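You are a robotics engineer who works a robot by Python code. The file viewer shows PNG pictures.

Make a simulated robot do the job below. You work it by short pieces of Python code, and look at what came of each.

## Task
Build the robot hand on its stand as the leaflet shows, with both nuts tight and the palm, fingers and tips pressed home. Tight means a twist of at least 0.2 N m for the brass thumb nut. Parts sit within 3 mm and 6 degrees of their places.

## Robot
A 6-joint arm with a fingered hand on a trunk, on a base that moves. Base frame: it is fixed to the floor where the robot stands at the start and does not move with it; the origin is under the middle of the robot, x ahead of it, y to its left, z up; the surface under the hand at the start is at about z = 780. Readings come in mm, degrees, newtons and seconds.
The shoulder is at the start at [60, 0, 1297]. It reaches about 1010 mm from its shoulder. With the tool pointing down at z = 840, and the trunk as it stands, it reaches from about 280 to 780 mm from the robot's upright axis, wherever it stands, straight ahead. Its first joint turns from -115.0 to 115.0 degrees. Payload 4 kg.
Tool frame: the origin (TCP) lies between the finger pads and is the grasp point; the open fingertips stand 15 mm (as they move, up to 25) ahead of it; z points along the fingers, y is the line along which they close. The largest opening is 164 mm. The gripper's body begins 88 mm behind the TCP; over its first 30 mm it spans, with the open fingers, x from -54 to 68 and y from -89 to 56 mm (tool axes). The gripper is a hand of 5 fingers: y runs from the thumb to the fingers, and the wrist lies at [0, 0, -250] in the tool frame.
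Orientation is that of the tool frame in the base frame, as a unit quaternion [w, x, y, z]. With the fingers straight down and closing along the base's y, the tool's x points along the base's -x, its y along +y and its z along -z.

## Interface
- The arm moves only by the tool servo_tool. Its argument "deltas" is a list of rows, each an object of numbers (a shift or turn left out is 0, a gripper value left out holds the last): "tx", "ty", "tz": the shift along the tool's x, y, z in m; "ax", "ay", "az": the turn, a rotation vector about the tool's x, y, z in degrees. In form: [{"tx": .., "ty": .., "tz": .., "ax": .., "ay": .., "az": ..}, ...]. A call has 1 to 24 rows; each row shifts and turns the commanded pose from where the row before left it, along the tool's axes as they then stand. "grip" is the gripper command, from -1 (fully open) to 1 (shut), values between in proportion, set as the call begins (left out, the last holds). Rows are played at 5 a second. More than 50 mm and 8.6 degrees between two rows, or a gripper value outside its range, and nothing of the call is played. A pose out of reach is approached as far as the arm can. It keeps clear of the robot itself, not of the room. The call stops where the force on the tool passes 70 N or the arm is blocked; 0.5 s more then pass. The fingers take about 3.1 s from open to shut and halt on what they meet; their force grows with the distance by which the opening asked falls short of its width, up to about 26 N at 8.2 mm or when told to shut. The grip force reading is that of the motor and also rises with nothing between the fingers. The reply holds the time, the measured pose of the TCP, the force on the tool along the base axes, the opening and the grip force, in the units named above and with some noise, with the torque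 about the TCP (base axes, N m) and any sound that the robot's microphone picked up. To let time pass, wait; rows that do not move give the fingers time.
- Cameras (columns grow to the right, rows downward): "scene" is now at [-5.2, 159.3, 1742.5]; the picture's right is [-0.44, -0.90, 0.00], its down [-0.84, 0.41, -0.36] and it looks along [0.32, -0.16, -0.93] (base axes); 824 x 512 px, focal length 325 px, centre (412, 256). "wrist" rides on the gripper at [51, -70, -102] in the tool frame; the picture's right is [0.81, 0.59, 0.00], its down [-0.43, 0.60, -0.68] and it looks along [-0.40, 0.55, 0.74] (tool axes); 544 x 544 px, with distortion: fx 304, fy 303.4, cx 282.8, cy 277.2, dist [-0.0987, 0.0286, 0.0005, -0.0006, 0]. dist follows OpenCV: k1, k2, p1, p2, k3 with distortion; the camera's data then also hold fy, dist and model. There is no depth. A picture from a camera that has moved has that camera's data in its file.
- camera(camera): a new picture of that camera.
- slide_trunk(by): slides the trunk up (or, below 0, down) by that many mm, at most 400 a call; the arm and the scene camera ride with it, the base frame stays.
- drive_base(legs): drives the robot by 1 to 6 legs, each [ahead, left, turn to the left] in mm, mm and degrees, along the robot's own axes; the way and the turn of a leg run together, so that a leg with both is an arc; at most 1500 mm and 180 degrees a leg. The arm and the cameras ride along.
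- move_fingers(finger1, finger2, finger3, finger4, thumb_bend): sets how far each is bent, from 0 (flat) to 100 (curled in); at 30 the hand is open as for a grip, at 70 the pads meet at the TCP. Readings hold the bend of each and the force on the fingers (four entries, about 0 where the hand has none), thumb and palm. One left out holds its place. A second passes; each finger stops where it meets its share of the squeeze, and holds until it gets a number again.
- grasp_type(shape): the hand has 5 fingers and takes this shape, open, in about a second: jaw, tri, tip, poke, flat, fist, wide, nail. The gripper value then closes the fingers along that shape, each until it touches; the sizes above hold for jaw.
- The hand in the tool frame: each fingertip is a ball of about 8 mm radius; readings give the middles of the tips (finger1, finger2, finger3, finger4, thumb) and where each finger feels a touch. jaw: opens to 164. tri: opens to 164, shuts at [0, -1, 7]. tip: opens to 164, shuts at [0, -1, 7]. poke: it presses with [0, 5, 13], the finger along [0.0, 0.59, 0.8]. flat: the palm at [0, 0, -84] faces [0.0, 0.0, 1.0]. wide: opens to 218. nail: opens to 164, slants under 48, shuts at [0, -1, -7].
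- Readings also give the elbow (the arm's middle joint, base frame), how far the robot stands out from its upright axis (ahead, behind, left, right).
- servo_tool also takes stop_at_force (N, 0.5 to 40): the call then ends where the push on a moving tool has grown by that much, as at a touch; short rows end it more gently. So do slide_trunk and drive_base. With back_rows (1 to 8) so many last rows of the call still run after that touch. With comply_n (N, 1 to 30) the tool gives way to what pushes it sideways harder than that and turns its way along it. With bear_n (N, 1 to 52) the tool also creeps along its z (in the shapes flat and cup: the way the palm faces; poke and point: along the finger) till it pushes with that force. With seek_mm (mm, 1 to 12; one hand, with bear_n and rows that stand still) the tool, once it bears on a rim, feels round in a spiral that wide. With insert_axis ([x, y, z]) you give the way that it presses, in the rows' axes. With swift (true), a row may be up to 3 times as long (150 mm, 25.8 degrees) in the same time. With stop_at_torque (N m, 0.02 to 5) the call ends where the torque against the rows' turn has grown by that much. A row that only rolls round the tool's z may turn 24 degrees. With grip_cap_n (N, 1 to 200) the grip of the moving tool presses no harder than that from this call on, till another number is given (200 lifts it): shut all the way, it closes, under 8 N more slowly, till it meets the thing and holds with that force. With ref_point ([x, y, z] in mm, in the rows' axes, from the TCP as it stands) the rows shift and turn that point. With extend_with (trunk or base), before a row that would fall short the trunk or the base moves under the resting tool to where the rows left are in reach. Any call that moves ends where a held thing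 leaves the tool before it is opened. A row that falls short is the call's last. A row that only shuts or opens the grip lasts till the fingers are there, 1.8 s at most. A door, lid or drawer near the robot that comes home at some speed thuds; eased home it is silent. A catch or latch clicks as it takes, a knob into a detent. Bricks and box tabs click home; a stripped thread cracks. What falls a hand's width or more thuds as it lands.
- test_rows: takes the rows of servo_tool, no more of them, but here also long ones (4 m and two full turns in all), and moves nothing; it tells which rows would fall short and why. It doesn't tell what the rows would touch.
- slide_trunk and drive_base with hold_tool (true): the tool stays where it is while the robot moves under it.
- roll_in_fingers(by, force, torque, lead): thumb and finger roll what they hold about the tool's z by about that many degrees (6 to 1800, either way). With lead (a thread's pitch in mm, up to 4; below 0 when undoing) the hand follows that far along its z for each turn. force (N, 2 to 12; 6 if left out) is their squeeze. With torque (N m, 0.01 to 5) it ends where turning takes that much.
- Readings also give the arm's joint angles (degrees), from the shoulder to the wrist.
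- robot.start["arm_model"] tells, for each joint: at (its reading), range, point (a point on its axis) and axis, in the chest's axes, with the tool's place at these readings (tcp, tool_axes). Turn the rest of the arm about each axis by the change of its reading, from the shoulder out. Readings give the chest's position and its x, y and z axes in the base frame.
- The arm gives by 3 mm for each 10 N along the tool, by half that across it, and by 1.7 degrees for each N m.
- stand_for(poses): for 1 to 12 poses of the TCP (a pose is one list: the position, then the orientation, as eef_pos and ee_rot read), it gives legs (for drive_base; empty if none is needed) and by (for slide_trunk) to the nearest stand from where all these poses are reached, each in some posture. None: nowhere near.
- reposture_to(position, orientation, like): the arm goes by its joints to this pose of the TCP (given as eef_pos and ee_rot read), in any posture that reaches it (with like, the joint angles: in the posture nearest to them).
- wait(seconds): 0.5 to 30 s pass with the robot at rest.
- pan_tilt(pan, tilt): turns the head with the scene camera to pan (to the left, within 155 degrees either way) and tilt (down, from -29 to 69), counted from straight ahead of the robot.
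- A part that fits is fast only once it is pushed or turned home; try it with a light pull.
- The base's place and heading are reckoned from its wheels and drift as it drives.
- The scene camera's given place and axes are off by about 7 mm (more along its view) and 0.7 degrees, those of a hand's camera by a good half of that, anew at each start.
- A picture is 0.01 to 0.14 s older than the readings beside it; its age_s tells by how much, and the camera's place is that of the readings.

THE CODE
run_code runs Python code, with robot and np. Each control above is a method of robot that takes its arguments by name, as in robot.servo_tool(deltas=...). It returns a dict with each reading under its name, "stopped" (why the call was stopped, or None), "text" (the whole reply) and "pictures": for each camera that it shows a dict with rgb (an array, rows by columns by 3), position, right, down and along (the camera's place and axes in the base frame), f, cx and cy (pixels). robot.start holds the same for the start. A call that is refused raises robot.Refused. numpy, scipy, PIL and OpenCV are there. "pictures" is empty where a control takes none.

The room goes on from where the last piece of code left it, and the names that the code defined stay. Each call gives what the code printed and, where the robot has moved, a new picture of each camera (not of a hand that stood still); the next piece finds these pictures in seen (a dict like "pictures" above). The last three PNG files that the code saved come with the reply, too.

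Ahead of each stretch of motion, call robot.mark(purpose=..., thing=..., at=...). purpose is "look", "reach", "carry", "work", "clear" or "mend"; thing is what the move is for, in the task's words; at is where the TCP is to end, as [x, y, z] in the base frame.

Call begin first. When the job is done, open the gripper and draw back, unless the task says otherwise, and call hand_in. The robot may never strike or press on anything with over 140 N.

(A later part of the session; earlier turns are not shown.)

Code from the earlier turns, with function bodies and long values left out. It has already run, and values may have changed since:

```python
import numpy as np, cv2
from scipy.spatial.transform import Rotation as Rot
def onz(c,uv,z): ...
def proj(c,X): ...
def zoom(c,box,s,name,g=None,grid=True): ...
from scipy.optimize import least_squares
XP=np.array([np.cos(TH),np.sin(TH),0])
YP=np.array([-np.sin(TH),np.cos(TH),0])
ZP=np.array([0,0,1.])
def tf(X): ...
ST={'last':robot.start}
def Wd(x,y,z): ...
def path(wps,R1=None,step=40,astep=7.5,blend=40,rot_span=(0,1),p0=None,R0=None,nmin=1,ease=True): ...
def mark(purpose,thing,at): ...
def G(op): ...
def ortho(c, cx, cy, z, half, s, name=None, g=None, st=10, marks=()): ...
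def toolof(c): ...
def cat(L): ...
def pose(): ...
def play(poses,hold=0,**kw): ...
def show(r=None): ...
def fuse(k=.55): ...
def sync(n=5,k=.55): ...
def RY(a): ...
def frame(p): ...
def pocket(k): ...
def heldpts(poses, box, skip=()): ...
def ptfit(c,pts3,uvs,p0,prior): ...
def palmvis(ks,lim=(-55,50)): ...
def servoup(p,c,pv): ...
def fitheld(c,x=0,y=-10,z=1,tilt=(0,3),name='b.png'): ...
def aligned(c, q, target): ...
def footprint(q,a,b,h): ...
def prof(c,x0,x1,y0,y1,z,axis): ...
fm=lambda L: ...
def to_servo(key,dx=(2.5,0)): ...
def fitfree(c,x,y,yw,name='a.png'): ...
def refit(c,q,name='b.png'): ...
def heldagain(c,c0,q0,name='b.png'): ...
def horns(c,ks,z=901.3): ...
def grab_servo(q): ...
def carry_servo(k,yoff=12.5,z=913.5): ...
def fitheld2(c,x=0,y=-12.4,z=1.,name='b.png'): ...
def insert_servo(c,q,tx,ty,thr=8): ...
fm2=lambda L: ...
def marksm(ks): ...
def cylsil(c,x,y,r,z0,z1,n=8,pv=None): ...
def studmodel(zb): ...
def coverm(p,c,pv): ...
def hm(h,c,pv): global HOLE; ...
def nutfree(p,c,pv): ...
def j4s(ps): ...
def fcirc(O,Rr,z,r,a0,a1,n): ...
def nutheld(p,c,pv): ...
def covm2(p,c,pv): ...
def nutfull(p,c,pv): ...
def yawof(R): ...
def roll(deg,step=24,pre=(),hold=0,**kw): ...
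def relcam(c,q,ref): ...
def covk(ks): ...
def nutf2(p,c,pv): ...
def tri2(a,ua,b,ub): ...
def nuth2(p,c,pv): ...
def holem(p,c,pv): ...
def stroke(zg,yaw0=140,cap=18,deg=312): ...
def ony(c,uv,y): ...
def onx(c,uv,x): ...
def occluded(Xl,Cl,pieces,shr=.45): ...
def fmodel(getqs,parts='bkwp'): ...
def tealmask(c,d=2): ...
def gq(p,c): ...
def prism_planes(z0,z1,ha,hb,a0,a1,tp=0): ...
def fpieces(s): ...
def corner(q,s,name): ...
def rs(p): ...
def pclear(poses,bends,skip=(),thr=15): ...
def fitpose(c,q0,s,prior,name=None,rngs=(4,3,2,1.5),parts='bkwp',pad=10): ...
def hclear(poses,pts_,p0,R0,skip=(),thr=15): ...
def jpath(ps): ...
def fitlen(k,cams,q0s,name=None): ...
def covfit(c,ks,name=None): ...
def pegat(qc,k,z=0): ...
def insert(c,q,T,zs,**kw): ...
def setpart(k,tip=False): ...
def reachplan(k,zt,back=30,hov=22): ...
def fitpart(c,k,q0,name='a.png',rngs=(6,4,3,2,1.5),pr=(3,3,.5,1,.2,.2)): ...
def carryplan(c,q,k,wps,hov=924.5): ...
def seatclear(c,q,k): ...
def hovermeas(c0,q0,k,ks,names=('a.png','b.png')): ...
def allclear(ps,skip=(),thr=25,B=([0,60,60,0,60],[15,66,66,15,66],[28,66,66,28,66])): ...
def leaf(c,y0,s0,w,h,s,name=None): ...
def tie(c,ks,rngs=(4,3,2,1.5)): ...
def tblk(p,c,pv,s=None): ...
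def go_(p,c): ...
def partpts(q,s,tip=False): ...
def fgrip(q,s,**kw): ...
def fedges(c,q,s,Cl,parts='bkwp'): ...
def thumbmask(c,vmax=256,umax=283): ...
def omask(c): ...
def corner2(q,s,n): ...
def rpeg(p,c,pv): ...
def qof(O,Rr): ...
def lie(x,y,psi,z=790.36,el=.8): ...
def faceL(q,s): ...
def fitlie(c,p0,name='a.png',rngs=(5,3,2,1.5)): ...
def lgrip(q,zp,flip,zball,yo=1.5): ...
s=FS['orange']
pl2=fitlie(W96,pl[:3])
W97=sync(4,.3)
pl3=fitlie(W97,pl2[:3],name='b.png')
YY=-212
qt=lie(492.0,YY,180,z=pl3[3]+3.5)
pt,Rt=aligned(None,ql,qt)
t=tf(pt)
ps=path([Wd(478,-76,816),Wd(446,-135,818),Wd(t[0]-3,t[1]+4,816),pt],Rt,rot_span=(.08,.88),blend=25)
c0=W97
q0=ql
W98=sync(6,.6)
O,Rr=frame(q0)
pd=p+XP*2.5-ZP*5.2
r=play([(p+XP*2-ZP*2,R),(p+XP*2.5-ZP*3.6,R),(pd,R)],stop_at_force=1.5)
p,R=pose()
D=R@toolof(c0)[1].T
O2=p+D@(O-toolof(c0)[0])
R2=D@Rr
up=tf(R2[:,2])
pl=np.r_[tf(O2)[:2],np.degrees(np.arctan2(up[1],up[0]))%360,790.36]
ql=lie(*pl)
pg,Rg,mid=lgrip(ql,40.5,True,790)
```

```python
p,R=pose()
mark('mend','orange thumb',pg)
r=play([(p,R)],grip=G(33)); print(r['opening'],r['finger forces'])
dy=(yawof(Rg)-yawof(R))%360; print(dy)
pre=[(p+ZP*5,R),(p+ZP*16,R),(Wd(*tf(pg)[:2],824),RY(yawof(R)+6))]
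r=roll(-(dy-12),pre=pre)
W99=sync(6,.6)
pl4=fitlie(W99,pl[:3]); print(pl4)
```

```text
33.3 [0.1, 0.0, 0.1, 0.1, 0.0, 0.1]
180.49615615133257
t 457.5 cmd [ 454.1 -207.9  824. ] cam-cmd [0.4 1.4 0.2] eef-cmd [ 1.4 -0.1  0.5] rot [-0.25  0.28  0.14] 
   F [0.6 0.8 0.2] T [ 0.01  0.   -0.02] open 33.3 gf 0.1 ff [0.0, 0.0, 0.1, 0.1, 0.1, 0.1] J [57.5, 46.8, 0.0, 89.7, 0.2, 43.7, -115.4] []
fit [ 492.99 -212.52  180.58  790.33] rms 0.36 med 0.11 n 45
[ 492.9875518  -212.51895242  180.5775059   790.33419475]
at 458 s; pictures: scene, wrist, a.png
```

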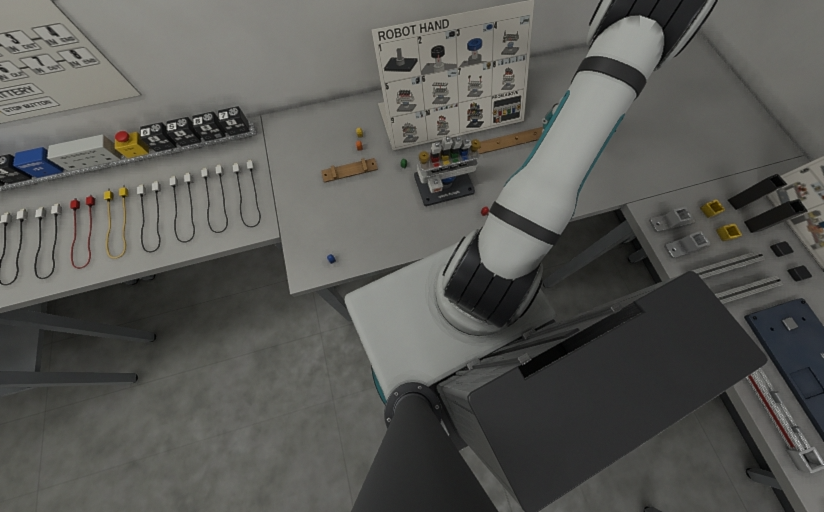

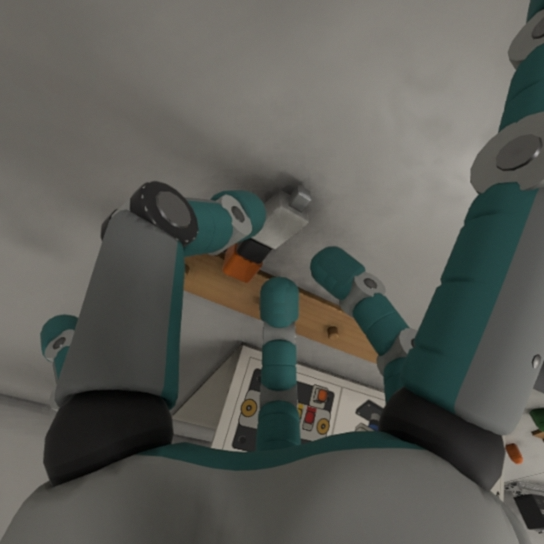

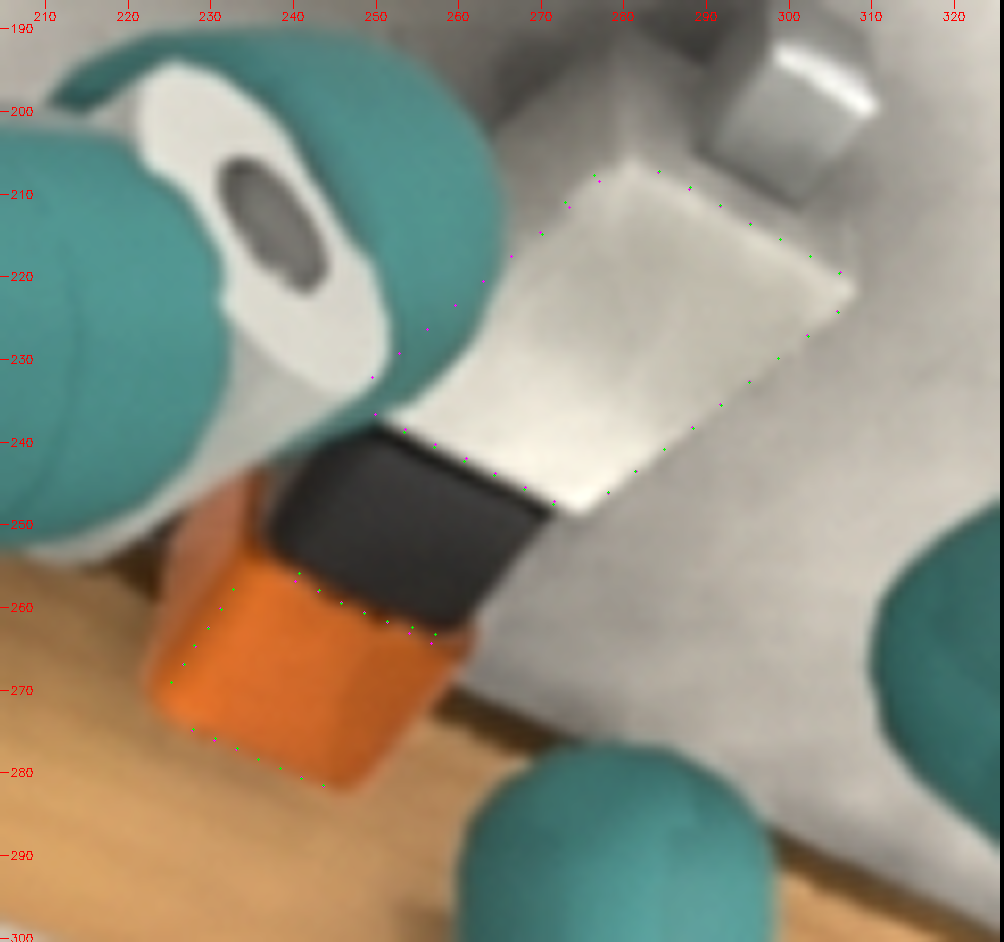

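```python
ql=lie(*pl4)
pg,Rg,mid=lgrip(ql,42.3,True,790.2); print(tf(pg),yawof(Rg))
mark('mend','orange thumb',pg)
r=play(path([pg+ZP*12,pg+ZP*3],Rg,step=12,blend=5,nmin=3,rot_span=(0,.6))); 
fuse(.5); 
r=play([(pg,Rg)],stop_at_force=1); show(r); print(r['touch'])
W100=sync(6,.5); pl5=fitlie(W100,pl4[:3]); print(pl5)
O,Rr=frame(lie(*pl5)); p,R=pose()
for nm,t in zip(['f2','f3','th'],[ST['last']['fingertips'][i] for i in(1,2,4)]): print(nm,(Rr.T@(p+R@np.array(t)-O)).round(1))
```

```text
[ 451.03331789 -207.70669859  796.7       ] 74.64916077901404
t 459.1 cmd [ 451.  -207.7  796.7] cam-cmd [-0.   0.4 -0.1] eef-cmd [-1.1 -0.4  0.7] rot [ 0.04 -0.01 -0.33] 
   F [ 0.3  0.2 -0.5] T [0.03 0.02 0.02] open 33.3 gf 0.0 ff [0.0, 0.0, 0.0, 0.1, 0.0, 0.0] J [57.8, 49.4, 0.0, 89.8, 0.0, 40.6, -122.1] []
Traceback (most recent call last):
  File "code221", line 6, in <module>
    r=play([(pg,Rg)],stop_at_force=1); show(r); print(r['touch'])
                                                      ~^^^^^^^^^
KeyError: 'touch'
at 459 s; pictures: scene, wrist
```

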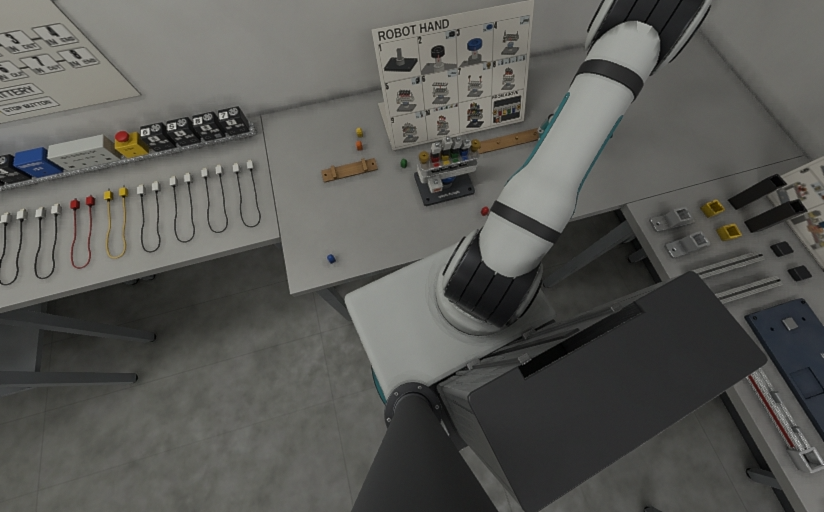

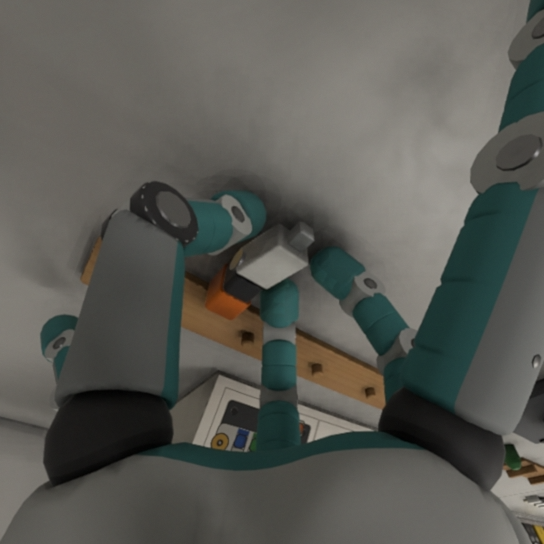

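```python
W100=sync(6,.5); pl5=fitlie(W100,pl4[:3]); print(pl5)
O,Rr=frame(lie(*pl5)); p,R=pose()
for nm,t in zip(['f2','f3','th'],[ST['last']['fingertips'][i] for i in(1,2,4)]): print(nm,(Rr.T@(p+R@np.array(t)-O)).round(1))
pg,Rg,mid=lgrip(lie(*pl5),42.3,True,790.2); print(tf(pg),yawof(Rg),tf(p),yawof(R))
```

```text
fit [ 492.92 -213.03  180.28  790.23] rms 0.28 med 0.2 n 47
[ 492.92353896 -213.02815023  180.27623151  790.22925999]
f2 [-27.6  -1.   50.7]
f3 [-21.1  -0.4  23.2]
th [18.  -0.  47.9]
[ 450.99518886 -207.99535893  796.7       ] 74.34788639036498 [ 450.75281085 -207.7027877   796.86006489] 74.8151411688667
at 459 s; pictures: a.png
```

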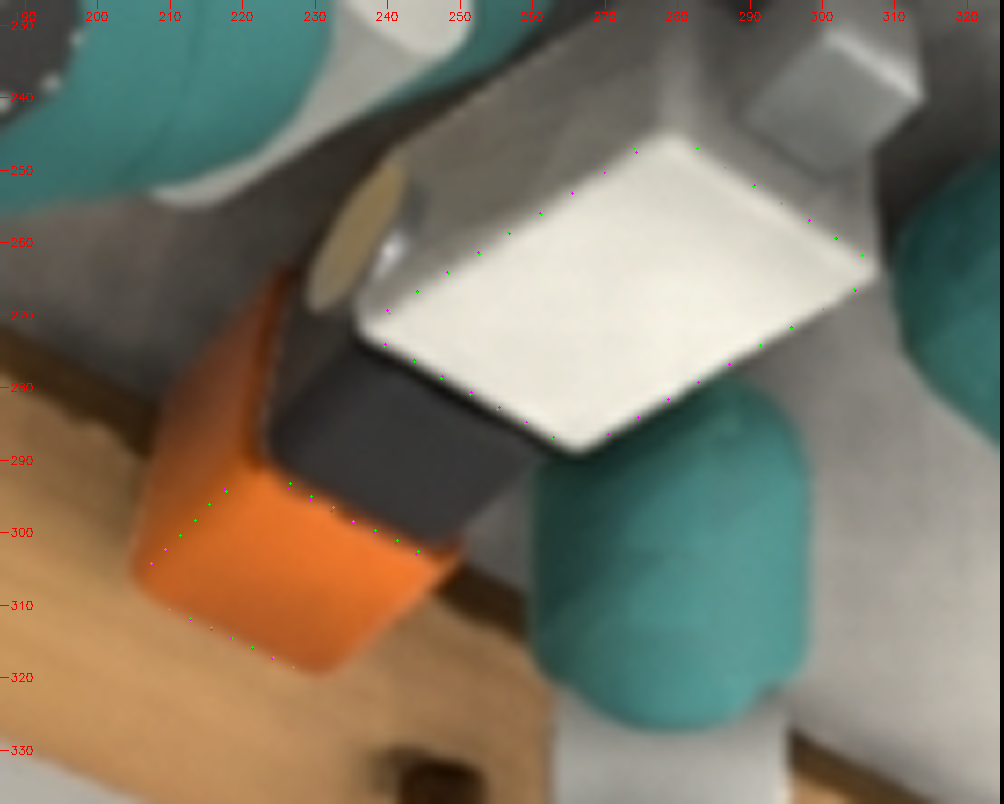

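```python
r=play([],4,grip=1,grip_cap_n=6); show(r); print(r['fingertips'],r.get('touch'))
p,R=pose()
mark('mend','orange thumb',p+XP*5)
r=play([(p+XP*x,R) for x in(2,3.5,5,6.5)],stop_at_force=2.5); show(r); print(r['fingertips'],r.get('touch'))
W101=sync(6,.3); pl6=fitlie(W101,pl5[:3]+[3,0,0]); print(pl6)
```

```text
t 461.0 cmd [ 450.8 -207.7  796.9] cam-cmd [0.2 0.4 0.1] eef-cmd [-0.8 -0.5  0.9] rot [ 0.02 -0.01 -0.17] 
   F [-0.2 -0.   1.2] T [-0.02 -0.    0.02] open 15.9 gf 5.7 ff [0.0, 4.4, 2.1, 0.1, 6.4, 0.0] J [57.8, 49.4, 0.0, 89.8, 0.0, 40.6, -122.1] ['mean force: [0.03, 0.16, 0.25]']
[[100.8, -32.2, -2.4], [8.1, 12.8, 6.9], [-8.1, 12.9, 5.2], [-100.8, -33.7, -0.8], [0.0, -16.2, 7.6]] [None, [7.8, 7.7, 7.6], [-8.9, 7.1, 5.9], None, [-0.4, -10.5, 7.4]]
t 462.3 cmd [ 453.4 -207.7  796.9] cam-cmd [0.6 0.9 0.3] eef-cmd [-0.6 -0.9  0.6] rot [ 0.   -0.06 -0.15] 
   F [-1.8 -0.  -0.4] T [-0.02 -0.   -0.05] open 16.4 gf 6.1 ff [0.0, 4.6, 1.9, 0.0, 7.0, 0.0] J [57.5, 49.7, 0.0, 89.4, 0.0, 40.9, -121.8] ["stopped in row 4: the force on the tool changed by as much as was asked; the commanded pose now lies on the row's line, as far along as the tool got"]
[[88.8, -28.4, 5.7], [9.2, 11.8, 6.1], [-8.1, 12.9, 5.2], [-95.9, -31.4, 1.6], [0.0, -16.2, 7.6]] [None, [9.1, 6.8, 7.0], [-8.6, 6.8, 6.6], None, [0.6, -10.4, 6.8]]
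fit [ 494.8  -212.59  182.13  791.09] rms 0.33 med 0.21 n 40
[ 494.79743616 -212.59244339  182.12523149  791.0854566 ]
at 462 s; pictures: scene, wrist, a.png
```

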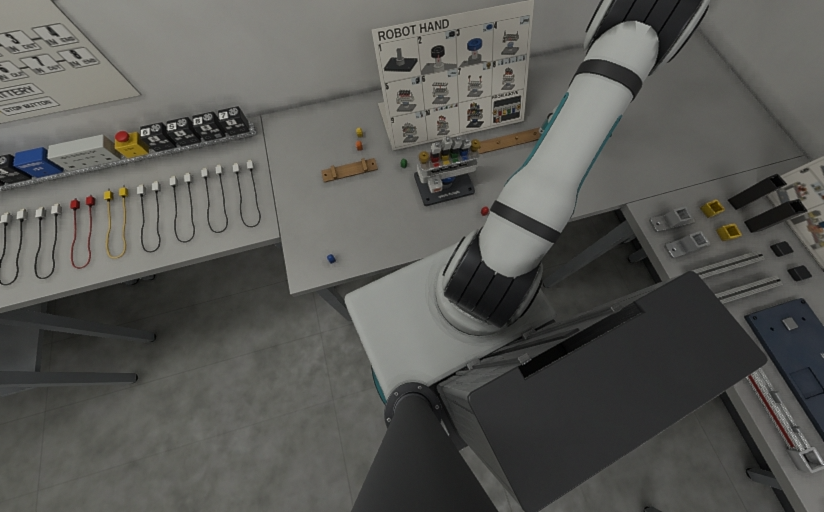

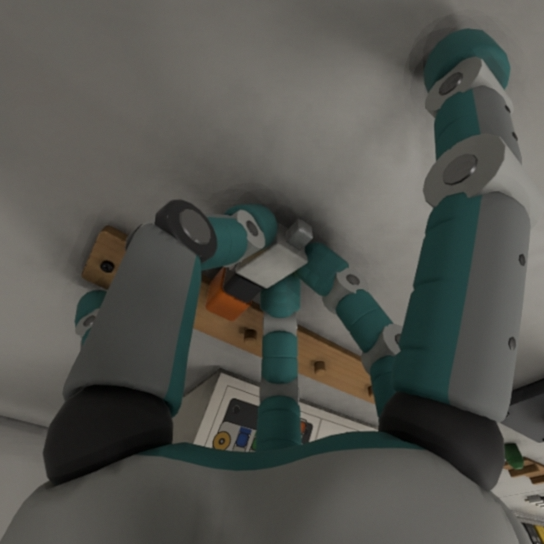

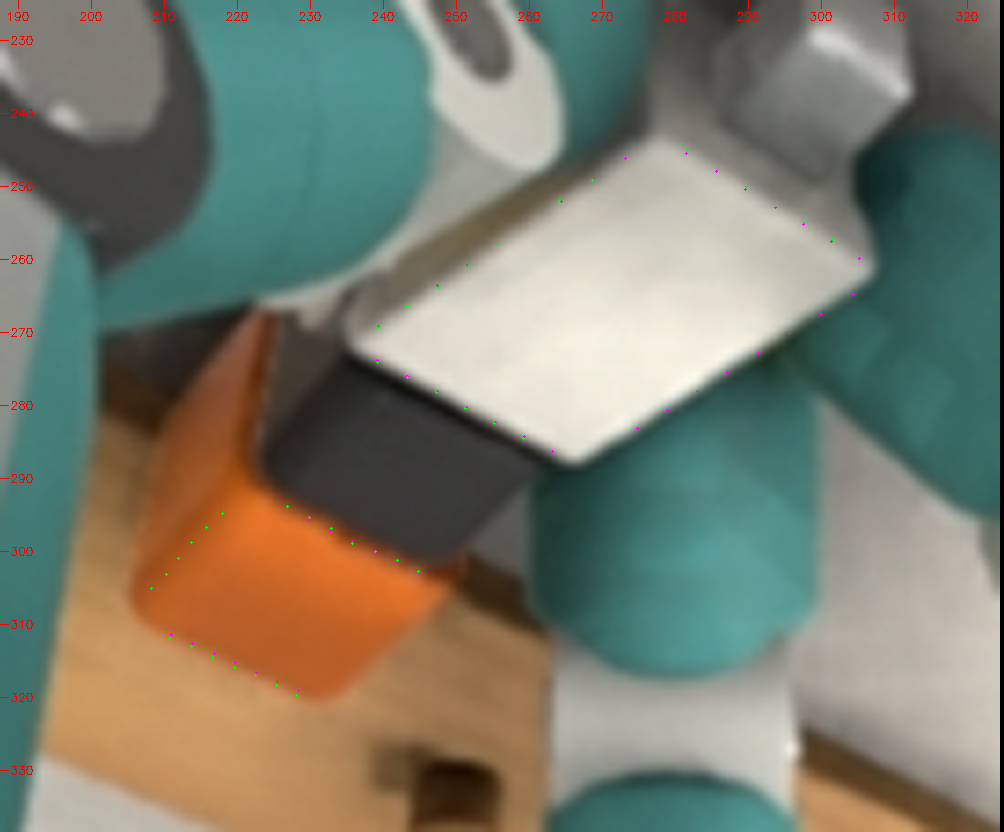

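```python
pA,RA=pose(); GL=np.array([0,-1.7,6.7]); g0=pA+RA@GL
PV=Wd(495.5,tf(g0)[1],785.6)
def ladder(th,sh,rl=0):
    Q=Rot.from_rotvec(np.radians(th)*YP).as_matrix(); u=Q@(-XP)
    g=PV+Q@(g0-PV)-sh*u; y=Q@RA[:,1]; z=-ZP+(ZP@y)*y; z/=np.linalg.norm(z)
    R=np.stack([np.cross(y,z),y,z],1)@Rot.from_rotvec([0,np.radians(rl),0]).as_matrix()
    return g-R@GL,R
for th in(0,30,60,90):
    p,R=ladder(th,0); print(th,tf(p).round(1),round(yawof(R),1),tf(R[:,2]).round(2))
shf=lambda th:1.3+2.7*th/90
ps=[ladder(0,1.3)]+[ladder(th,shf(th)) for th in(3,7,12,18,24,30)]
print(allclear([ladder(th,shf(th)) for th in range(0,91,10)],thr=20,B=([20,66,66,20,66],[30,66,66,30,66])))
mark('mend','orange thumb',ladder(90,4)[0])
r=play(ps,hold=1,stop_at_force=12); show(r); print(r['fingertips'],r.get('touch'))
W102=sync(6,0); zoom(W102,(180,190,350,360),6,'a.png');
```

```text
0 [ 453.4 -207.7  797. ] 74.9 [-0. -0. -1.]
30 [ 461.6 -206.9  817.4] 76.8 [-0.03 -0.13 -0.99]
60 [ 478.7 -206.2  831. ] 82.3 [-0.03 -0.22 -0.97]
90 [ 500.2 -206.   834.2] 90.0 [ 0.   -0.26 -0.97]
{'rackb': (-4.6, 'f4.2'), 'rp-240': (6.6, 'f4.2')}
t 464.3 cmd [ 463.5 -206.9  816.3] cam-cmd [0.8 0.9 0.4] eef-cmd [0.1 0.1 1.7] rot [-0.08  0.23  0.4 ] 
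   F [-3.9  0.5 -0.2] T [ 0.01  0.07 -0.03] open 15.7 gf 5.9 ff [0.0, 5.0, 2.3, 0.0, 7.7, 0.1] J [54.0, 46.4, 0.0, 92.2, -10.6, 38.2, -111.8] []
[[88.8, -28.4, 5.7], [9.6, 10.8, 6.9], [-8.7, 12.7, 7.4], [-95.9, -31.4, 1.6], [0.1, -16.3, 7.0]] [None, [8.8, 6.5, 6.5], [-10.0, 7.3, 5.5], None, [0.0, -10.9, 7.1]]
at 464 s; pictures: scene, wrist, a.png
```

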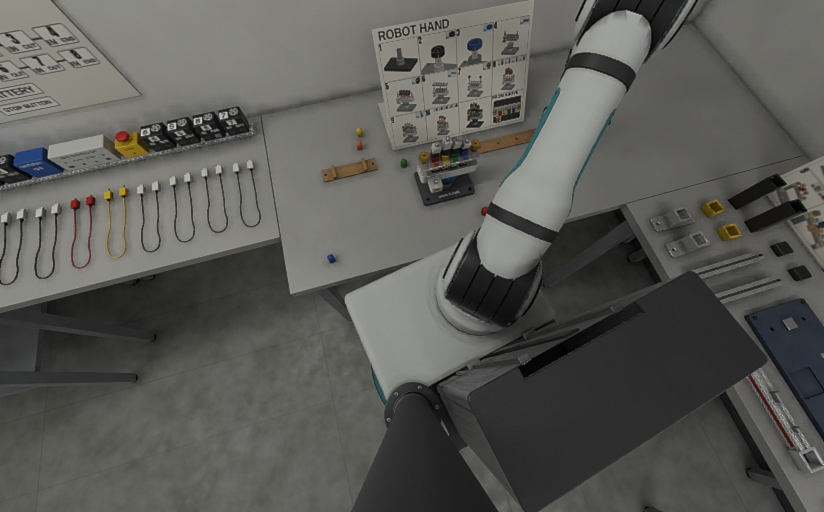

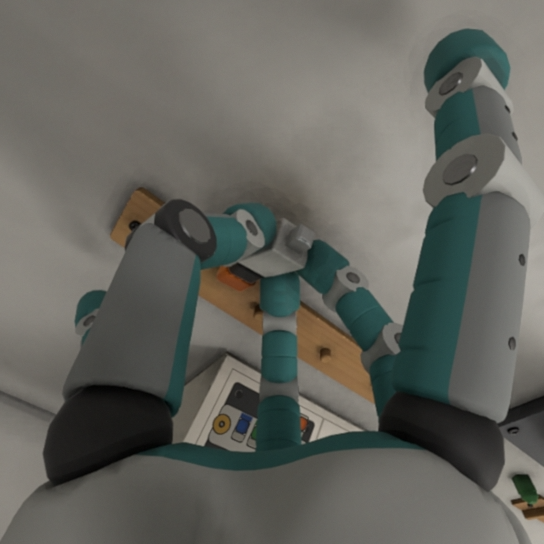

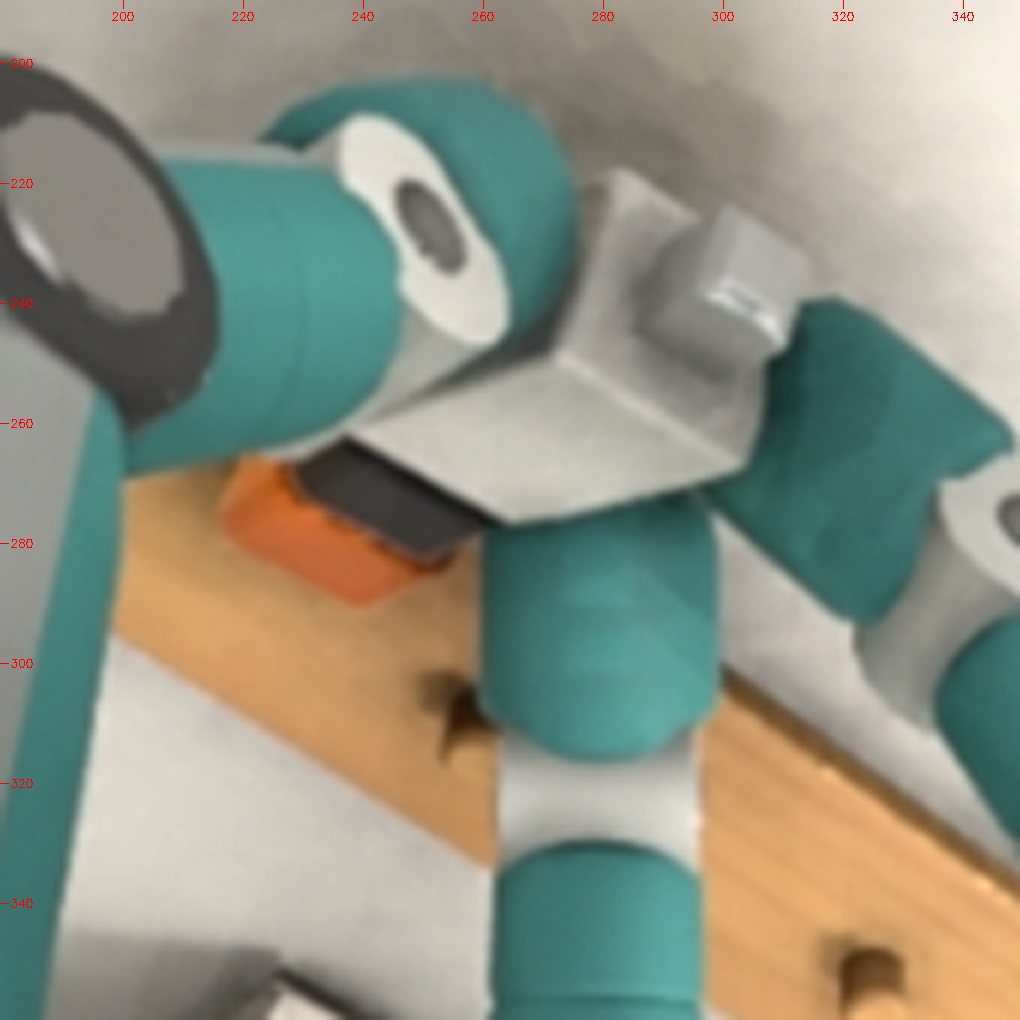

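```python
O6,R6=frame(lie(495.3,pl6[1],181,790.4))
def qlad(th,dz=0):
    Q=Rot.from_rotvec(np.radians(th)*YP).as_matrix(); return qof(PV+Q@(O6+ZP*dz-PV),Q@R6)
qq=fitpose(W102,qlad(27),s,[3,2,3,4,6,6],name='a.png',rngs=(5,4,3,2,1.5),pad=20)
def rep(q):
    O,Rr=frame(q); p,R=pose(); up=tf(Rr[:,2]); print('origin',tf(O).round(1),'elev',round(np.degrees(np.arctan2(up[2],-up[0])),1),'up',up.round(3),'a',tf(Rr[:,0]).round(3))
    print('  pivot in part',(Rr.T@(PV-O)).round(1))
    for nm,t in zip(['f2','f3','th'],[ST['last']['fingertips'][i] for i in(1,2,4)]): print('  ',nm,(Rr.T@(p+R@np.array(t)-O)).round(1))
rep(qq)
```

```text
fit [ 498.05 -213.52  790.31  -80.83    2.17  -60.15] rms 0.47 med 0.31 n 37
origin [ 498.1 -213.5  790.3] elev 29.8 up [-0.867 -0.031  0.497] a [ 0.097 -0.989  0.107]
  pivot in part [-4.9 -4.7 -0.3]
   f2 [-20.4  -2.5  44.4]
   f3 [-16.3   5.4  28.3]
   th [ 8.4 -2.  44.3]
at 464 s; pictures: a.png
```

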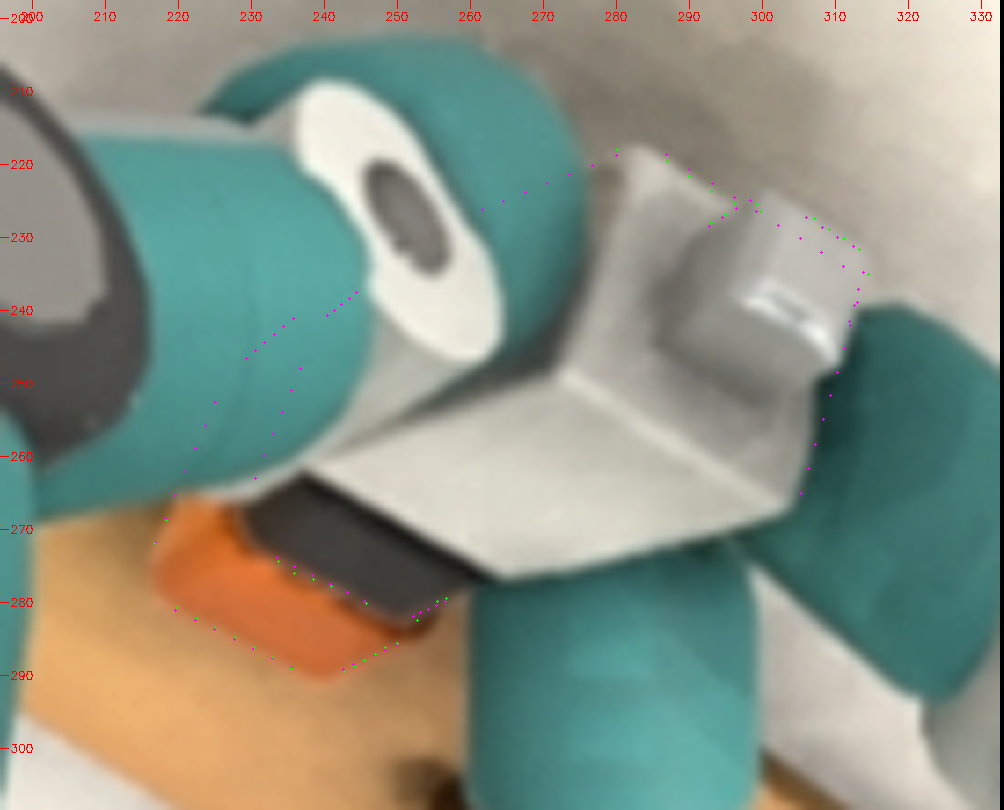

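```python
def corn(nm):
    d,db,wa,wb,Hk,Hw,ba,bb,Hb,hp,Hp=[s[k] for k in('d','db','wa','wb','Hk','Hw','ba','bb','Hb','hp','Hp')]
    i={'+':1,'-':-1}[nm[1]]; j={'+':1,'-':-1}[nm[2]]
    return {'T':[-d+i*(wa-.2),db+j*(wb-.2),Hw],'K':[i*(wa-.2),j*(wb-.2),Hk],'F':[i*(ba-.5),j*(bb-.5),0],'B':[i*(ba-.5),j*(bb-.5),Hb],'P':[-d+i*(hp-.5),db+j*(hp-.5),Hw+Hp]}[nm[0]]
def pnp(c,D,q0,prior=(3,3,3,8,8,8)):
    L=np.array([corn(k) for k in D]); uv=np.array(list(D.values()),float)
    def f(q): O,Rr=frame(q); return np.r_[(proj(c,O+L@Rr.T)-uv).ravel()/.7,(q-q0)/np.array(prior)]
    r=least_squares(f,q0); print('res',(r.fun[:-6]*.7).round(1)); return r.x
qq=pnp(W102,{'T++':(272,249),'T-+':(304,267),'T+-':(282,218),'K++':(237,262.5),'K-+':(264,277),'F++':(216.5,278),'F-+':(240,290.5),'P+-':(300,223.5),'P--':(314.5,234)},qlad(29)); rep(qq)
```

```text
res [-0.2  0.8 -1.4  0.2  0.7  0.3 -0.8 -0.6  1.3  0.1 -0.6  0.5  0.4 -0.2
  1.1  0.6 -0.4 -1.7]
origin [ 500.4 -212.4  787.4] elev 29.1 up [-0.873 -0.036  0.487] a [ 0.101 -0.989  0.108]
  pivot in part [-3.7 -3.5  3.3]
   f2 [-19.3  -0.7  47.8]
   f3 [-15.2   7.   31.6]
   th [ 9.4 -0.3 47.8]
at 464 s; pictures: none, as the robot has not moved
```

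```python
def ladder2(th,sh,de,dg=0,rl=0):
    p,R=ladder(th,sh,rl); Q=Rot.from_rotvec(np.radians(th)*YP).as_matrix(); b=Q@ZP
    F=Wd(495.5,-212.5,785.6); D=Rot.from_rotvec(-np.radians(de)*b).as_matrix(); p=F+D@(p-F); R=D@R
    g=p+R@GL; R=Rot.from_rotvec(-np.radians(dg)*b).as_matrix()@R
    return g-R@GL,R
ps=[ladder2(31,shf(31),2,.5),ladder2(33,shf(33),3.5,1),ladder2(37,shf(37),4,1),ladder2(42,shf(42),4,1)]
r=play(ps,hold=2,stop_at_force=12); show(r); print(r['fingertips'],r.get('touch'))
W103=sync(6,0); zoom(W103,(190,190,340,320),7,'a.png');
```

```text
t 465.6 cmd [ 469.9 -203.5  821.8] cam-cmd [-0.1 -0.6  1.2] eef-cmd [0.2 0.7 0.2] rot [ 0.21 -0.03  0.22] 
   F [-3.1 -0.8  1.4] T [-0.01  0.08 -0.03] open 16.0 gf 6.7 ff [0.1, 4.5, 2.5, 0.0, 8.4, 0.0] J [51.2, 45.0, 0.0, 95.0, -20.9, 35.2, -98.7] ['mean force: [-4.29, 0.33, 1.64]']
[[88.8, -28.4, 5.7], [9.0, 9.4, 5.5], [-10.2, 13.3, 6.5], [-95.9, -31.4, 1.6], [0.1, -16.3, 7.0]] [None, [9.1, 5.1, 5.5], [-10.4, 6.9, 6.4], None, [1.1, -11.6, 7.0]]
at 466 s; pictures: scene, wrist, a.png
```

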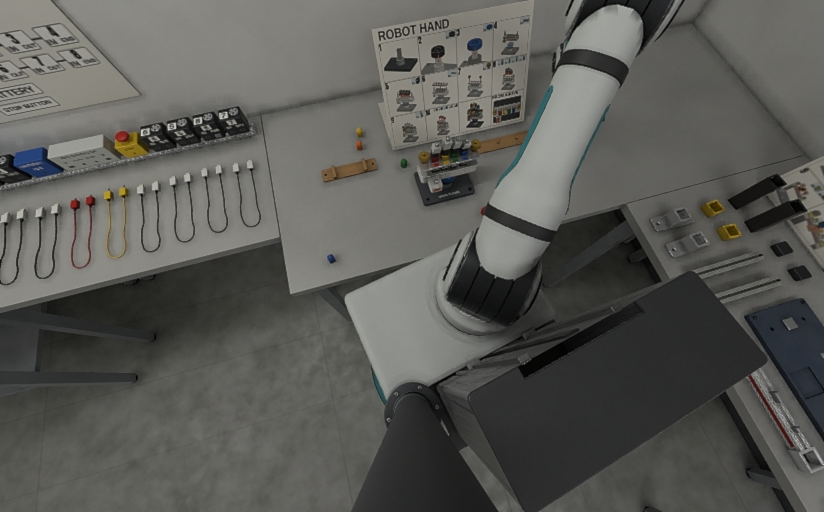

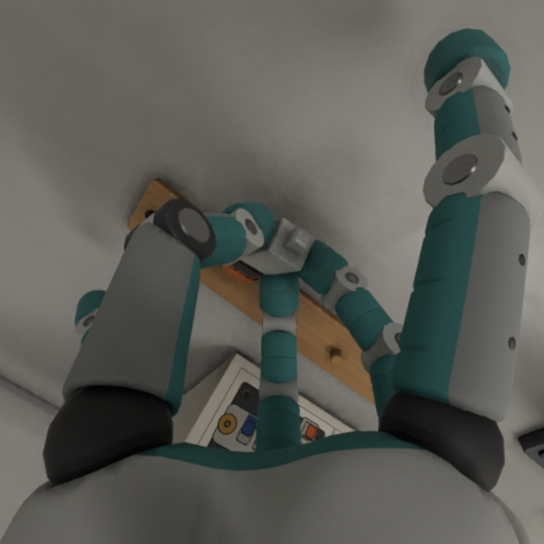

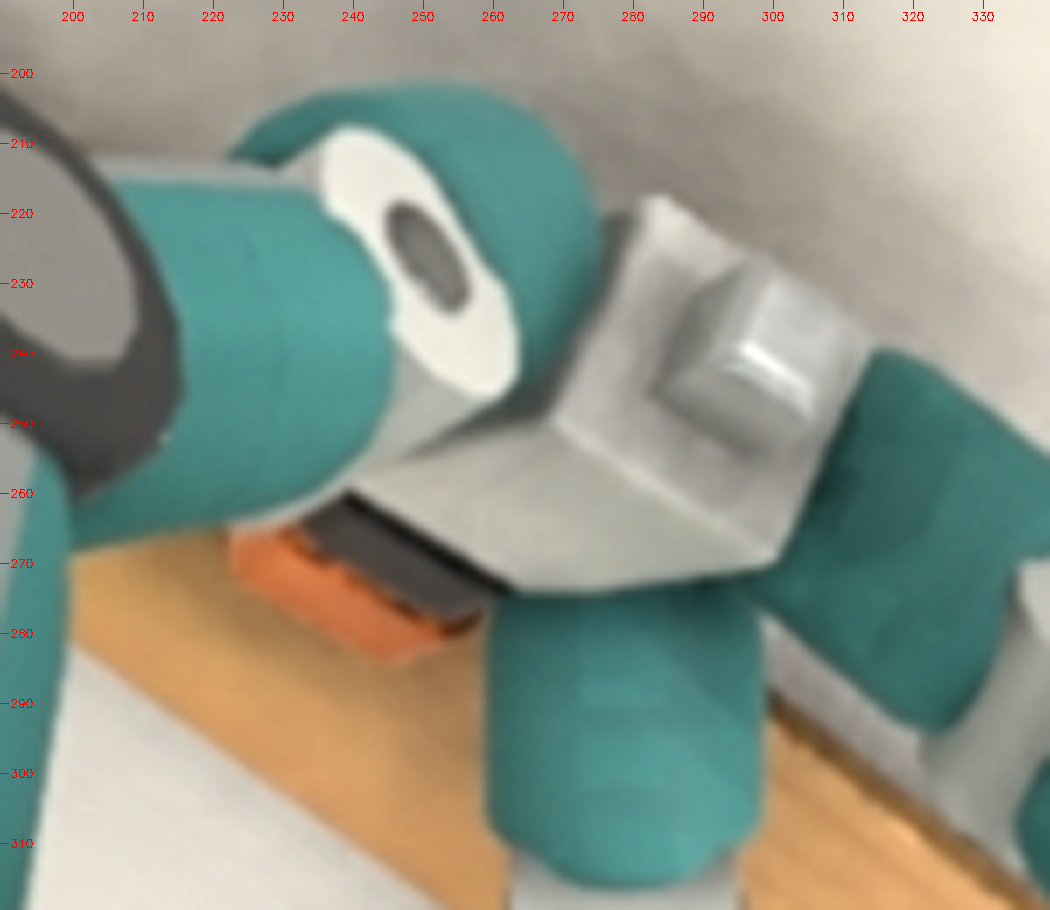

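```python
qq=pnp(W103,{'T++':(268.5,250),'T-+':(300,269.5),'T+-':(282.5,217.5),'T--':(314,239),'K++':(239.5,259.5),'K-+':(264,274.5),'F++':(222.5,272.5),'F-+':(245,285)},qlad(40),prior=(1.5,1.5,1.5,8,8,8)); rep(qq)
p,R=pose(); O,Rr=frame(qq); print('part axes in tool',(R.T@Rr).round(2))
```

```text
res [-0.2  0.2 -0.1  0.1  1.3  0.8 -0.5 -1.  -2.4 -0.9  2.   0.9 -0.5 -0.6
  0.7  0.2]
origin [ 502.7 -211.7  789.6] elev 36.9 up [-0.8    0.001  0.6  ] a [ 0.084 -0.99   0.112]
  pivot in part [-3.3 -7.1  3.4]
   f2 [-18.5  -1.4  46.2]
   f3 [-15.5   8.7  29.7]
   th [ 8.7 -0.3 47.4]
part axes in tool [[-0.34 -0.55  0.76]
 [-0.93  0.1  -0.34]
 [ 0.11 -0.83 -0.55]]
at 466 s; pictures: none, as the robot has not moved
```

```python
def lad3(p,R,dth,dph,sh,u0,m=np.array([5,-3.2,6.3]),e=np.array([7,16.7,-1.])):
    e=e/np.linalg.norm(e); Q=Rot.from_rotvec(np.radians(dth)*YP).as_matrix(); mw=PV+Q@(p+R@m-PV)-sh*(Q@u0)
    R2=Q@R@Rot.from_rotvec(-np.radians(dph)*e).as_matrix(); return mw-R2@m,R2
p,R=pose(); u0=frame(qq)[1][:,2]
ps=[lad3(p,R,t,t,t*.025,u0) for t in(3,8,14)]
print([tf(a).round(1) for a,b in ps],yawof(ps[-1][1]),tf(ps[-1][1][:,2]).round(2))
r=play(ps,hold=2,stop_at_force=12); show(r); print(r['fingertips'],r.get('touch'))
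W104=sync(6,0); zoom(W104,(190,190,340,320),7,'a.png');
```

```text
[array([ 471.6, -203.4,  823.4]), array([ 474.6, -203.4,  825.8]), array([ 478.4, -203.5,  828.3])] 76.99051202798715 [-0.05 -0.19 -0.98]
t 467.1 cmd [ 478.4 -203.5  828.3] cam-cmd [1.2 0.9 0.5] eef-cmd [ 0.3 -0.2  2.4] rot [0.34 0.2  0.13] 
   F [-3.1 -0.3  2.3] T [-0.02  0.05 -0.01] open 16.0 gf 6.3 ff [0.0, 3.7, 2.8, 0.0, 7.8, 0.0] J [51.2, 45.5, 0.0, 92.3, -17.1, 38.2, -104.5] ['mean force: [-2.75, 0.25, 2.56]']
[[88.8, -28.4, 5.7], [8.3, 11.1, 5.5], [-10.6, 13.6, 6.6], [-95.9, -31.4, 1.6], [0.1, -16.3, 7.0]] [None, [8.5, 5.8, 5.3], [-9.8, 7.0, 7.7], None, [0.8, -12.5, 6.5]]
at 467 s; pictures: scene, wrist, a.png
```

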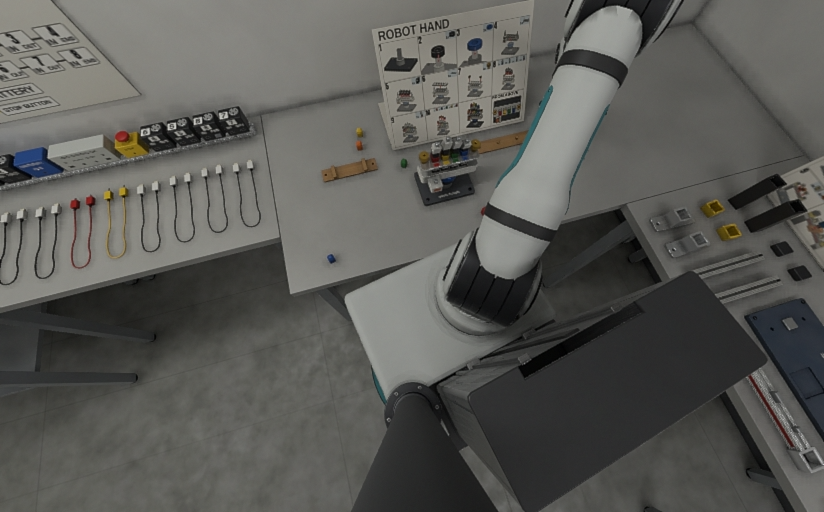

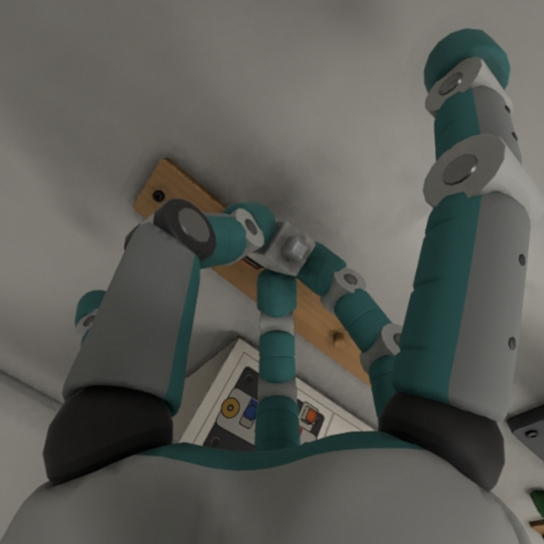

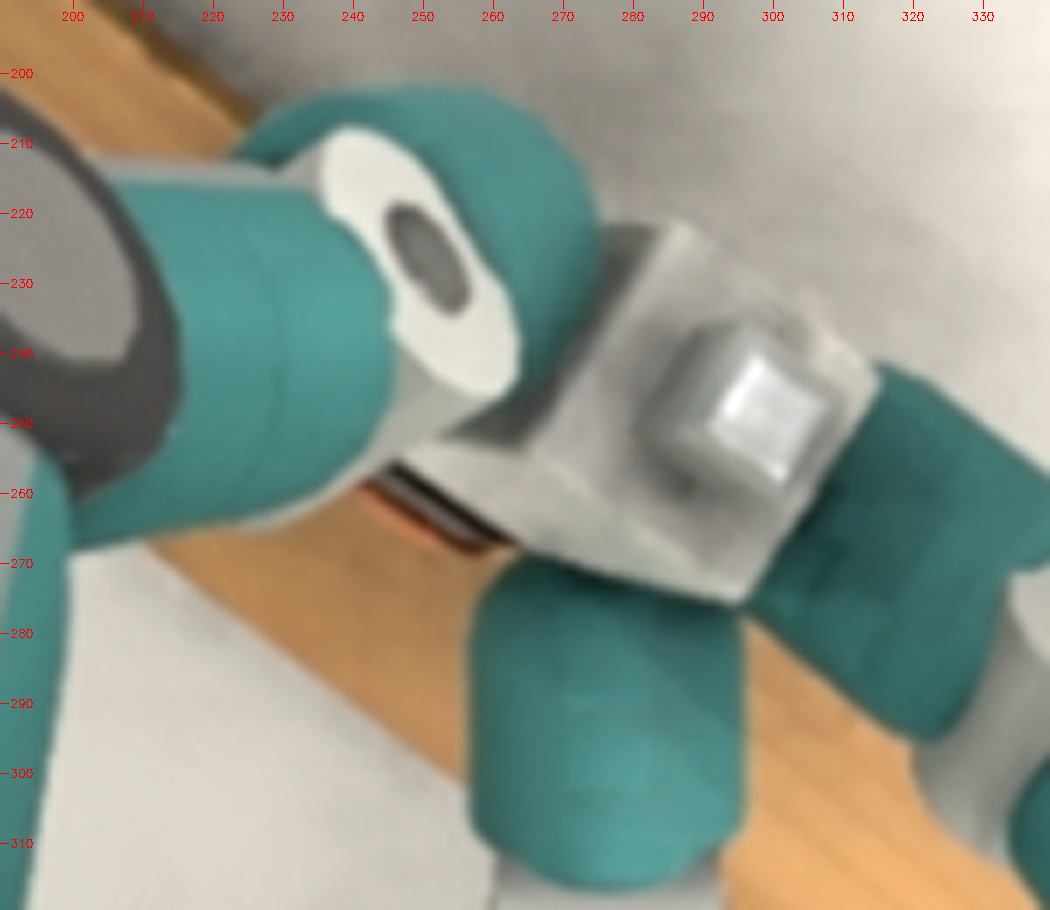

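```python
qq=pnp(W104,{'T++':(264.5,254),'T-+':(295.5,275.5),'T+-':(285.5,221),'T--':(315.5,243.5),'K++':(246,254),'K-+':(267,269),'F-+':(255,269.5)},qlad(54),prior=(1.,1.,1.,8,8,8)); rep(qq)
p,R=pose(); O,Rr=frame(qq); print('part axes in tool',(R.T@Rr).round(2))
```

```text
res [ 0.3  0.7  0.5  0.1  0.5  0.5  0.6 -0.4 -4.8 -2.4  2.   0.8  0.8 -0.3]
origin [ 502.  -209.3  788. ] elev 53.2 up [-0.599 -0.043  0.8  ] a [ 0.1   -0.995  0.021]
  pivot in part [-0.7 -6.6  2. ]
   f2 [-19.5  -2.2  43.1]
   f3 [-15.5  11.7  30.6]
   th [ 9.  -1.  46.3]
part axes in tool [[-0.32 -0.75  0.57]
 [-0.93  0.15 -0.33]
 [ 0.17 -0.64 -0.75]]
at 467 s; pictures: none, as the robot has not moved
```

```python
p,R=pose(); u0=frame(qq)[1][:,2]
ps=[lad3(p,R,t,t,t*.03,u0) for t in(3,8,13,18)]
for dth,dph in((18,18),(37,18),(37,27)):
    pp=lad3(p,R,dth,dph,.5,u0); print(dth,dph,tf(pp[0]).round(1),round(yawof(pp[1]),1),tf(pp[1][:,2]).round(2),allclear([pp,pp],thr=40,B=([28,66,66,22,66],[0,60,60,0,60])),jpath([pp]))
r=play(ps,hold=2,stop_at_force=12); show(r); print(r['fingertips'],r.get('touch'))
W105=sync(6,0); zoom(W105,(210,180,360,310),7,'a.png');
```

```text
18 18 [ 491.1 -203.6  833.2] 78.9 [-0.05 -0.13 -0.99] {'rp-180': (21.1, 'f3.2'), 'rackb': (29.0, 'f3.2'), 'rp-240': (37.2, 'f5.2')} [[51, 48, 88, -11, 42, -112]]
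37 18 [ 506.9 -203.6  832.1] 82.2 [-0.37 -0.13 -0.92] {'rp-180': (14.1, 'f3.2'), 'rackb': (21.7, 'f3.2'), 'rp-240': (31.5, 'f5.2'), 'leaflet': (32.9, 'f3.0')} [[46, 60, 66, -20, 68, -106]]
37 27 [ 506.3 -203.7  833.2] 80.7 [-0.22 -0.1  -0.97] {'rp-180': (18.7, 'f3.2'), 'rackb': (26.1, 'f3.2'), 'rp-240': (30.9, 'f5.2')} [[49, 55, 74, -15, 58, -109]]
t 468.6 cmd [ 491.1 -203.6  833.2] cam-cmd [ 1.8 -0.6 -0.2] eef-cmd [ 0.9 -0.9  0.3] rot [ 0.18 -0.05  0.25] 
   F [-2.  1.  4.] T [ 0.    0.04 -0.01] open 15.2 gf 6.1 ff [0.0, 5.4, 0.9, 0.0, 6.6, 0.1] J [51.5, 47.2, 0.0, 87.8, -11.5, 42.4, -111.3] ['mean force: [-1.42, 0.16, 3.94]']
[[88.8, -28.4, 5.7], [9.9, 11.9, 7.4], [-9.6, 12.0, 6.4], [-95.9, -31.4, 1.6], [-0.3, -16.0, 5.4]] [None, [8.7, 7.1, 6.0], [-4.5, 9.1, 9.3], None, [0.8, -9.4, 7.2]]
at 469 s; pictures: scene, wrist, a.png
```

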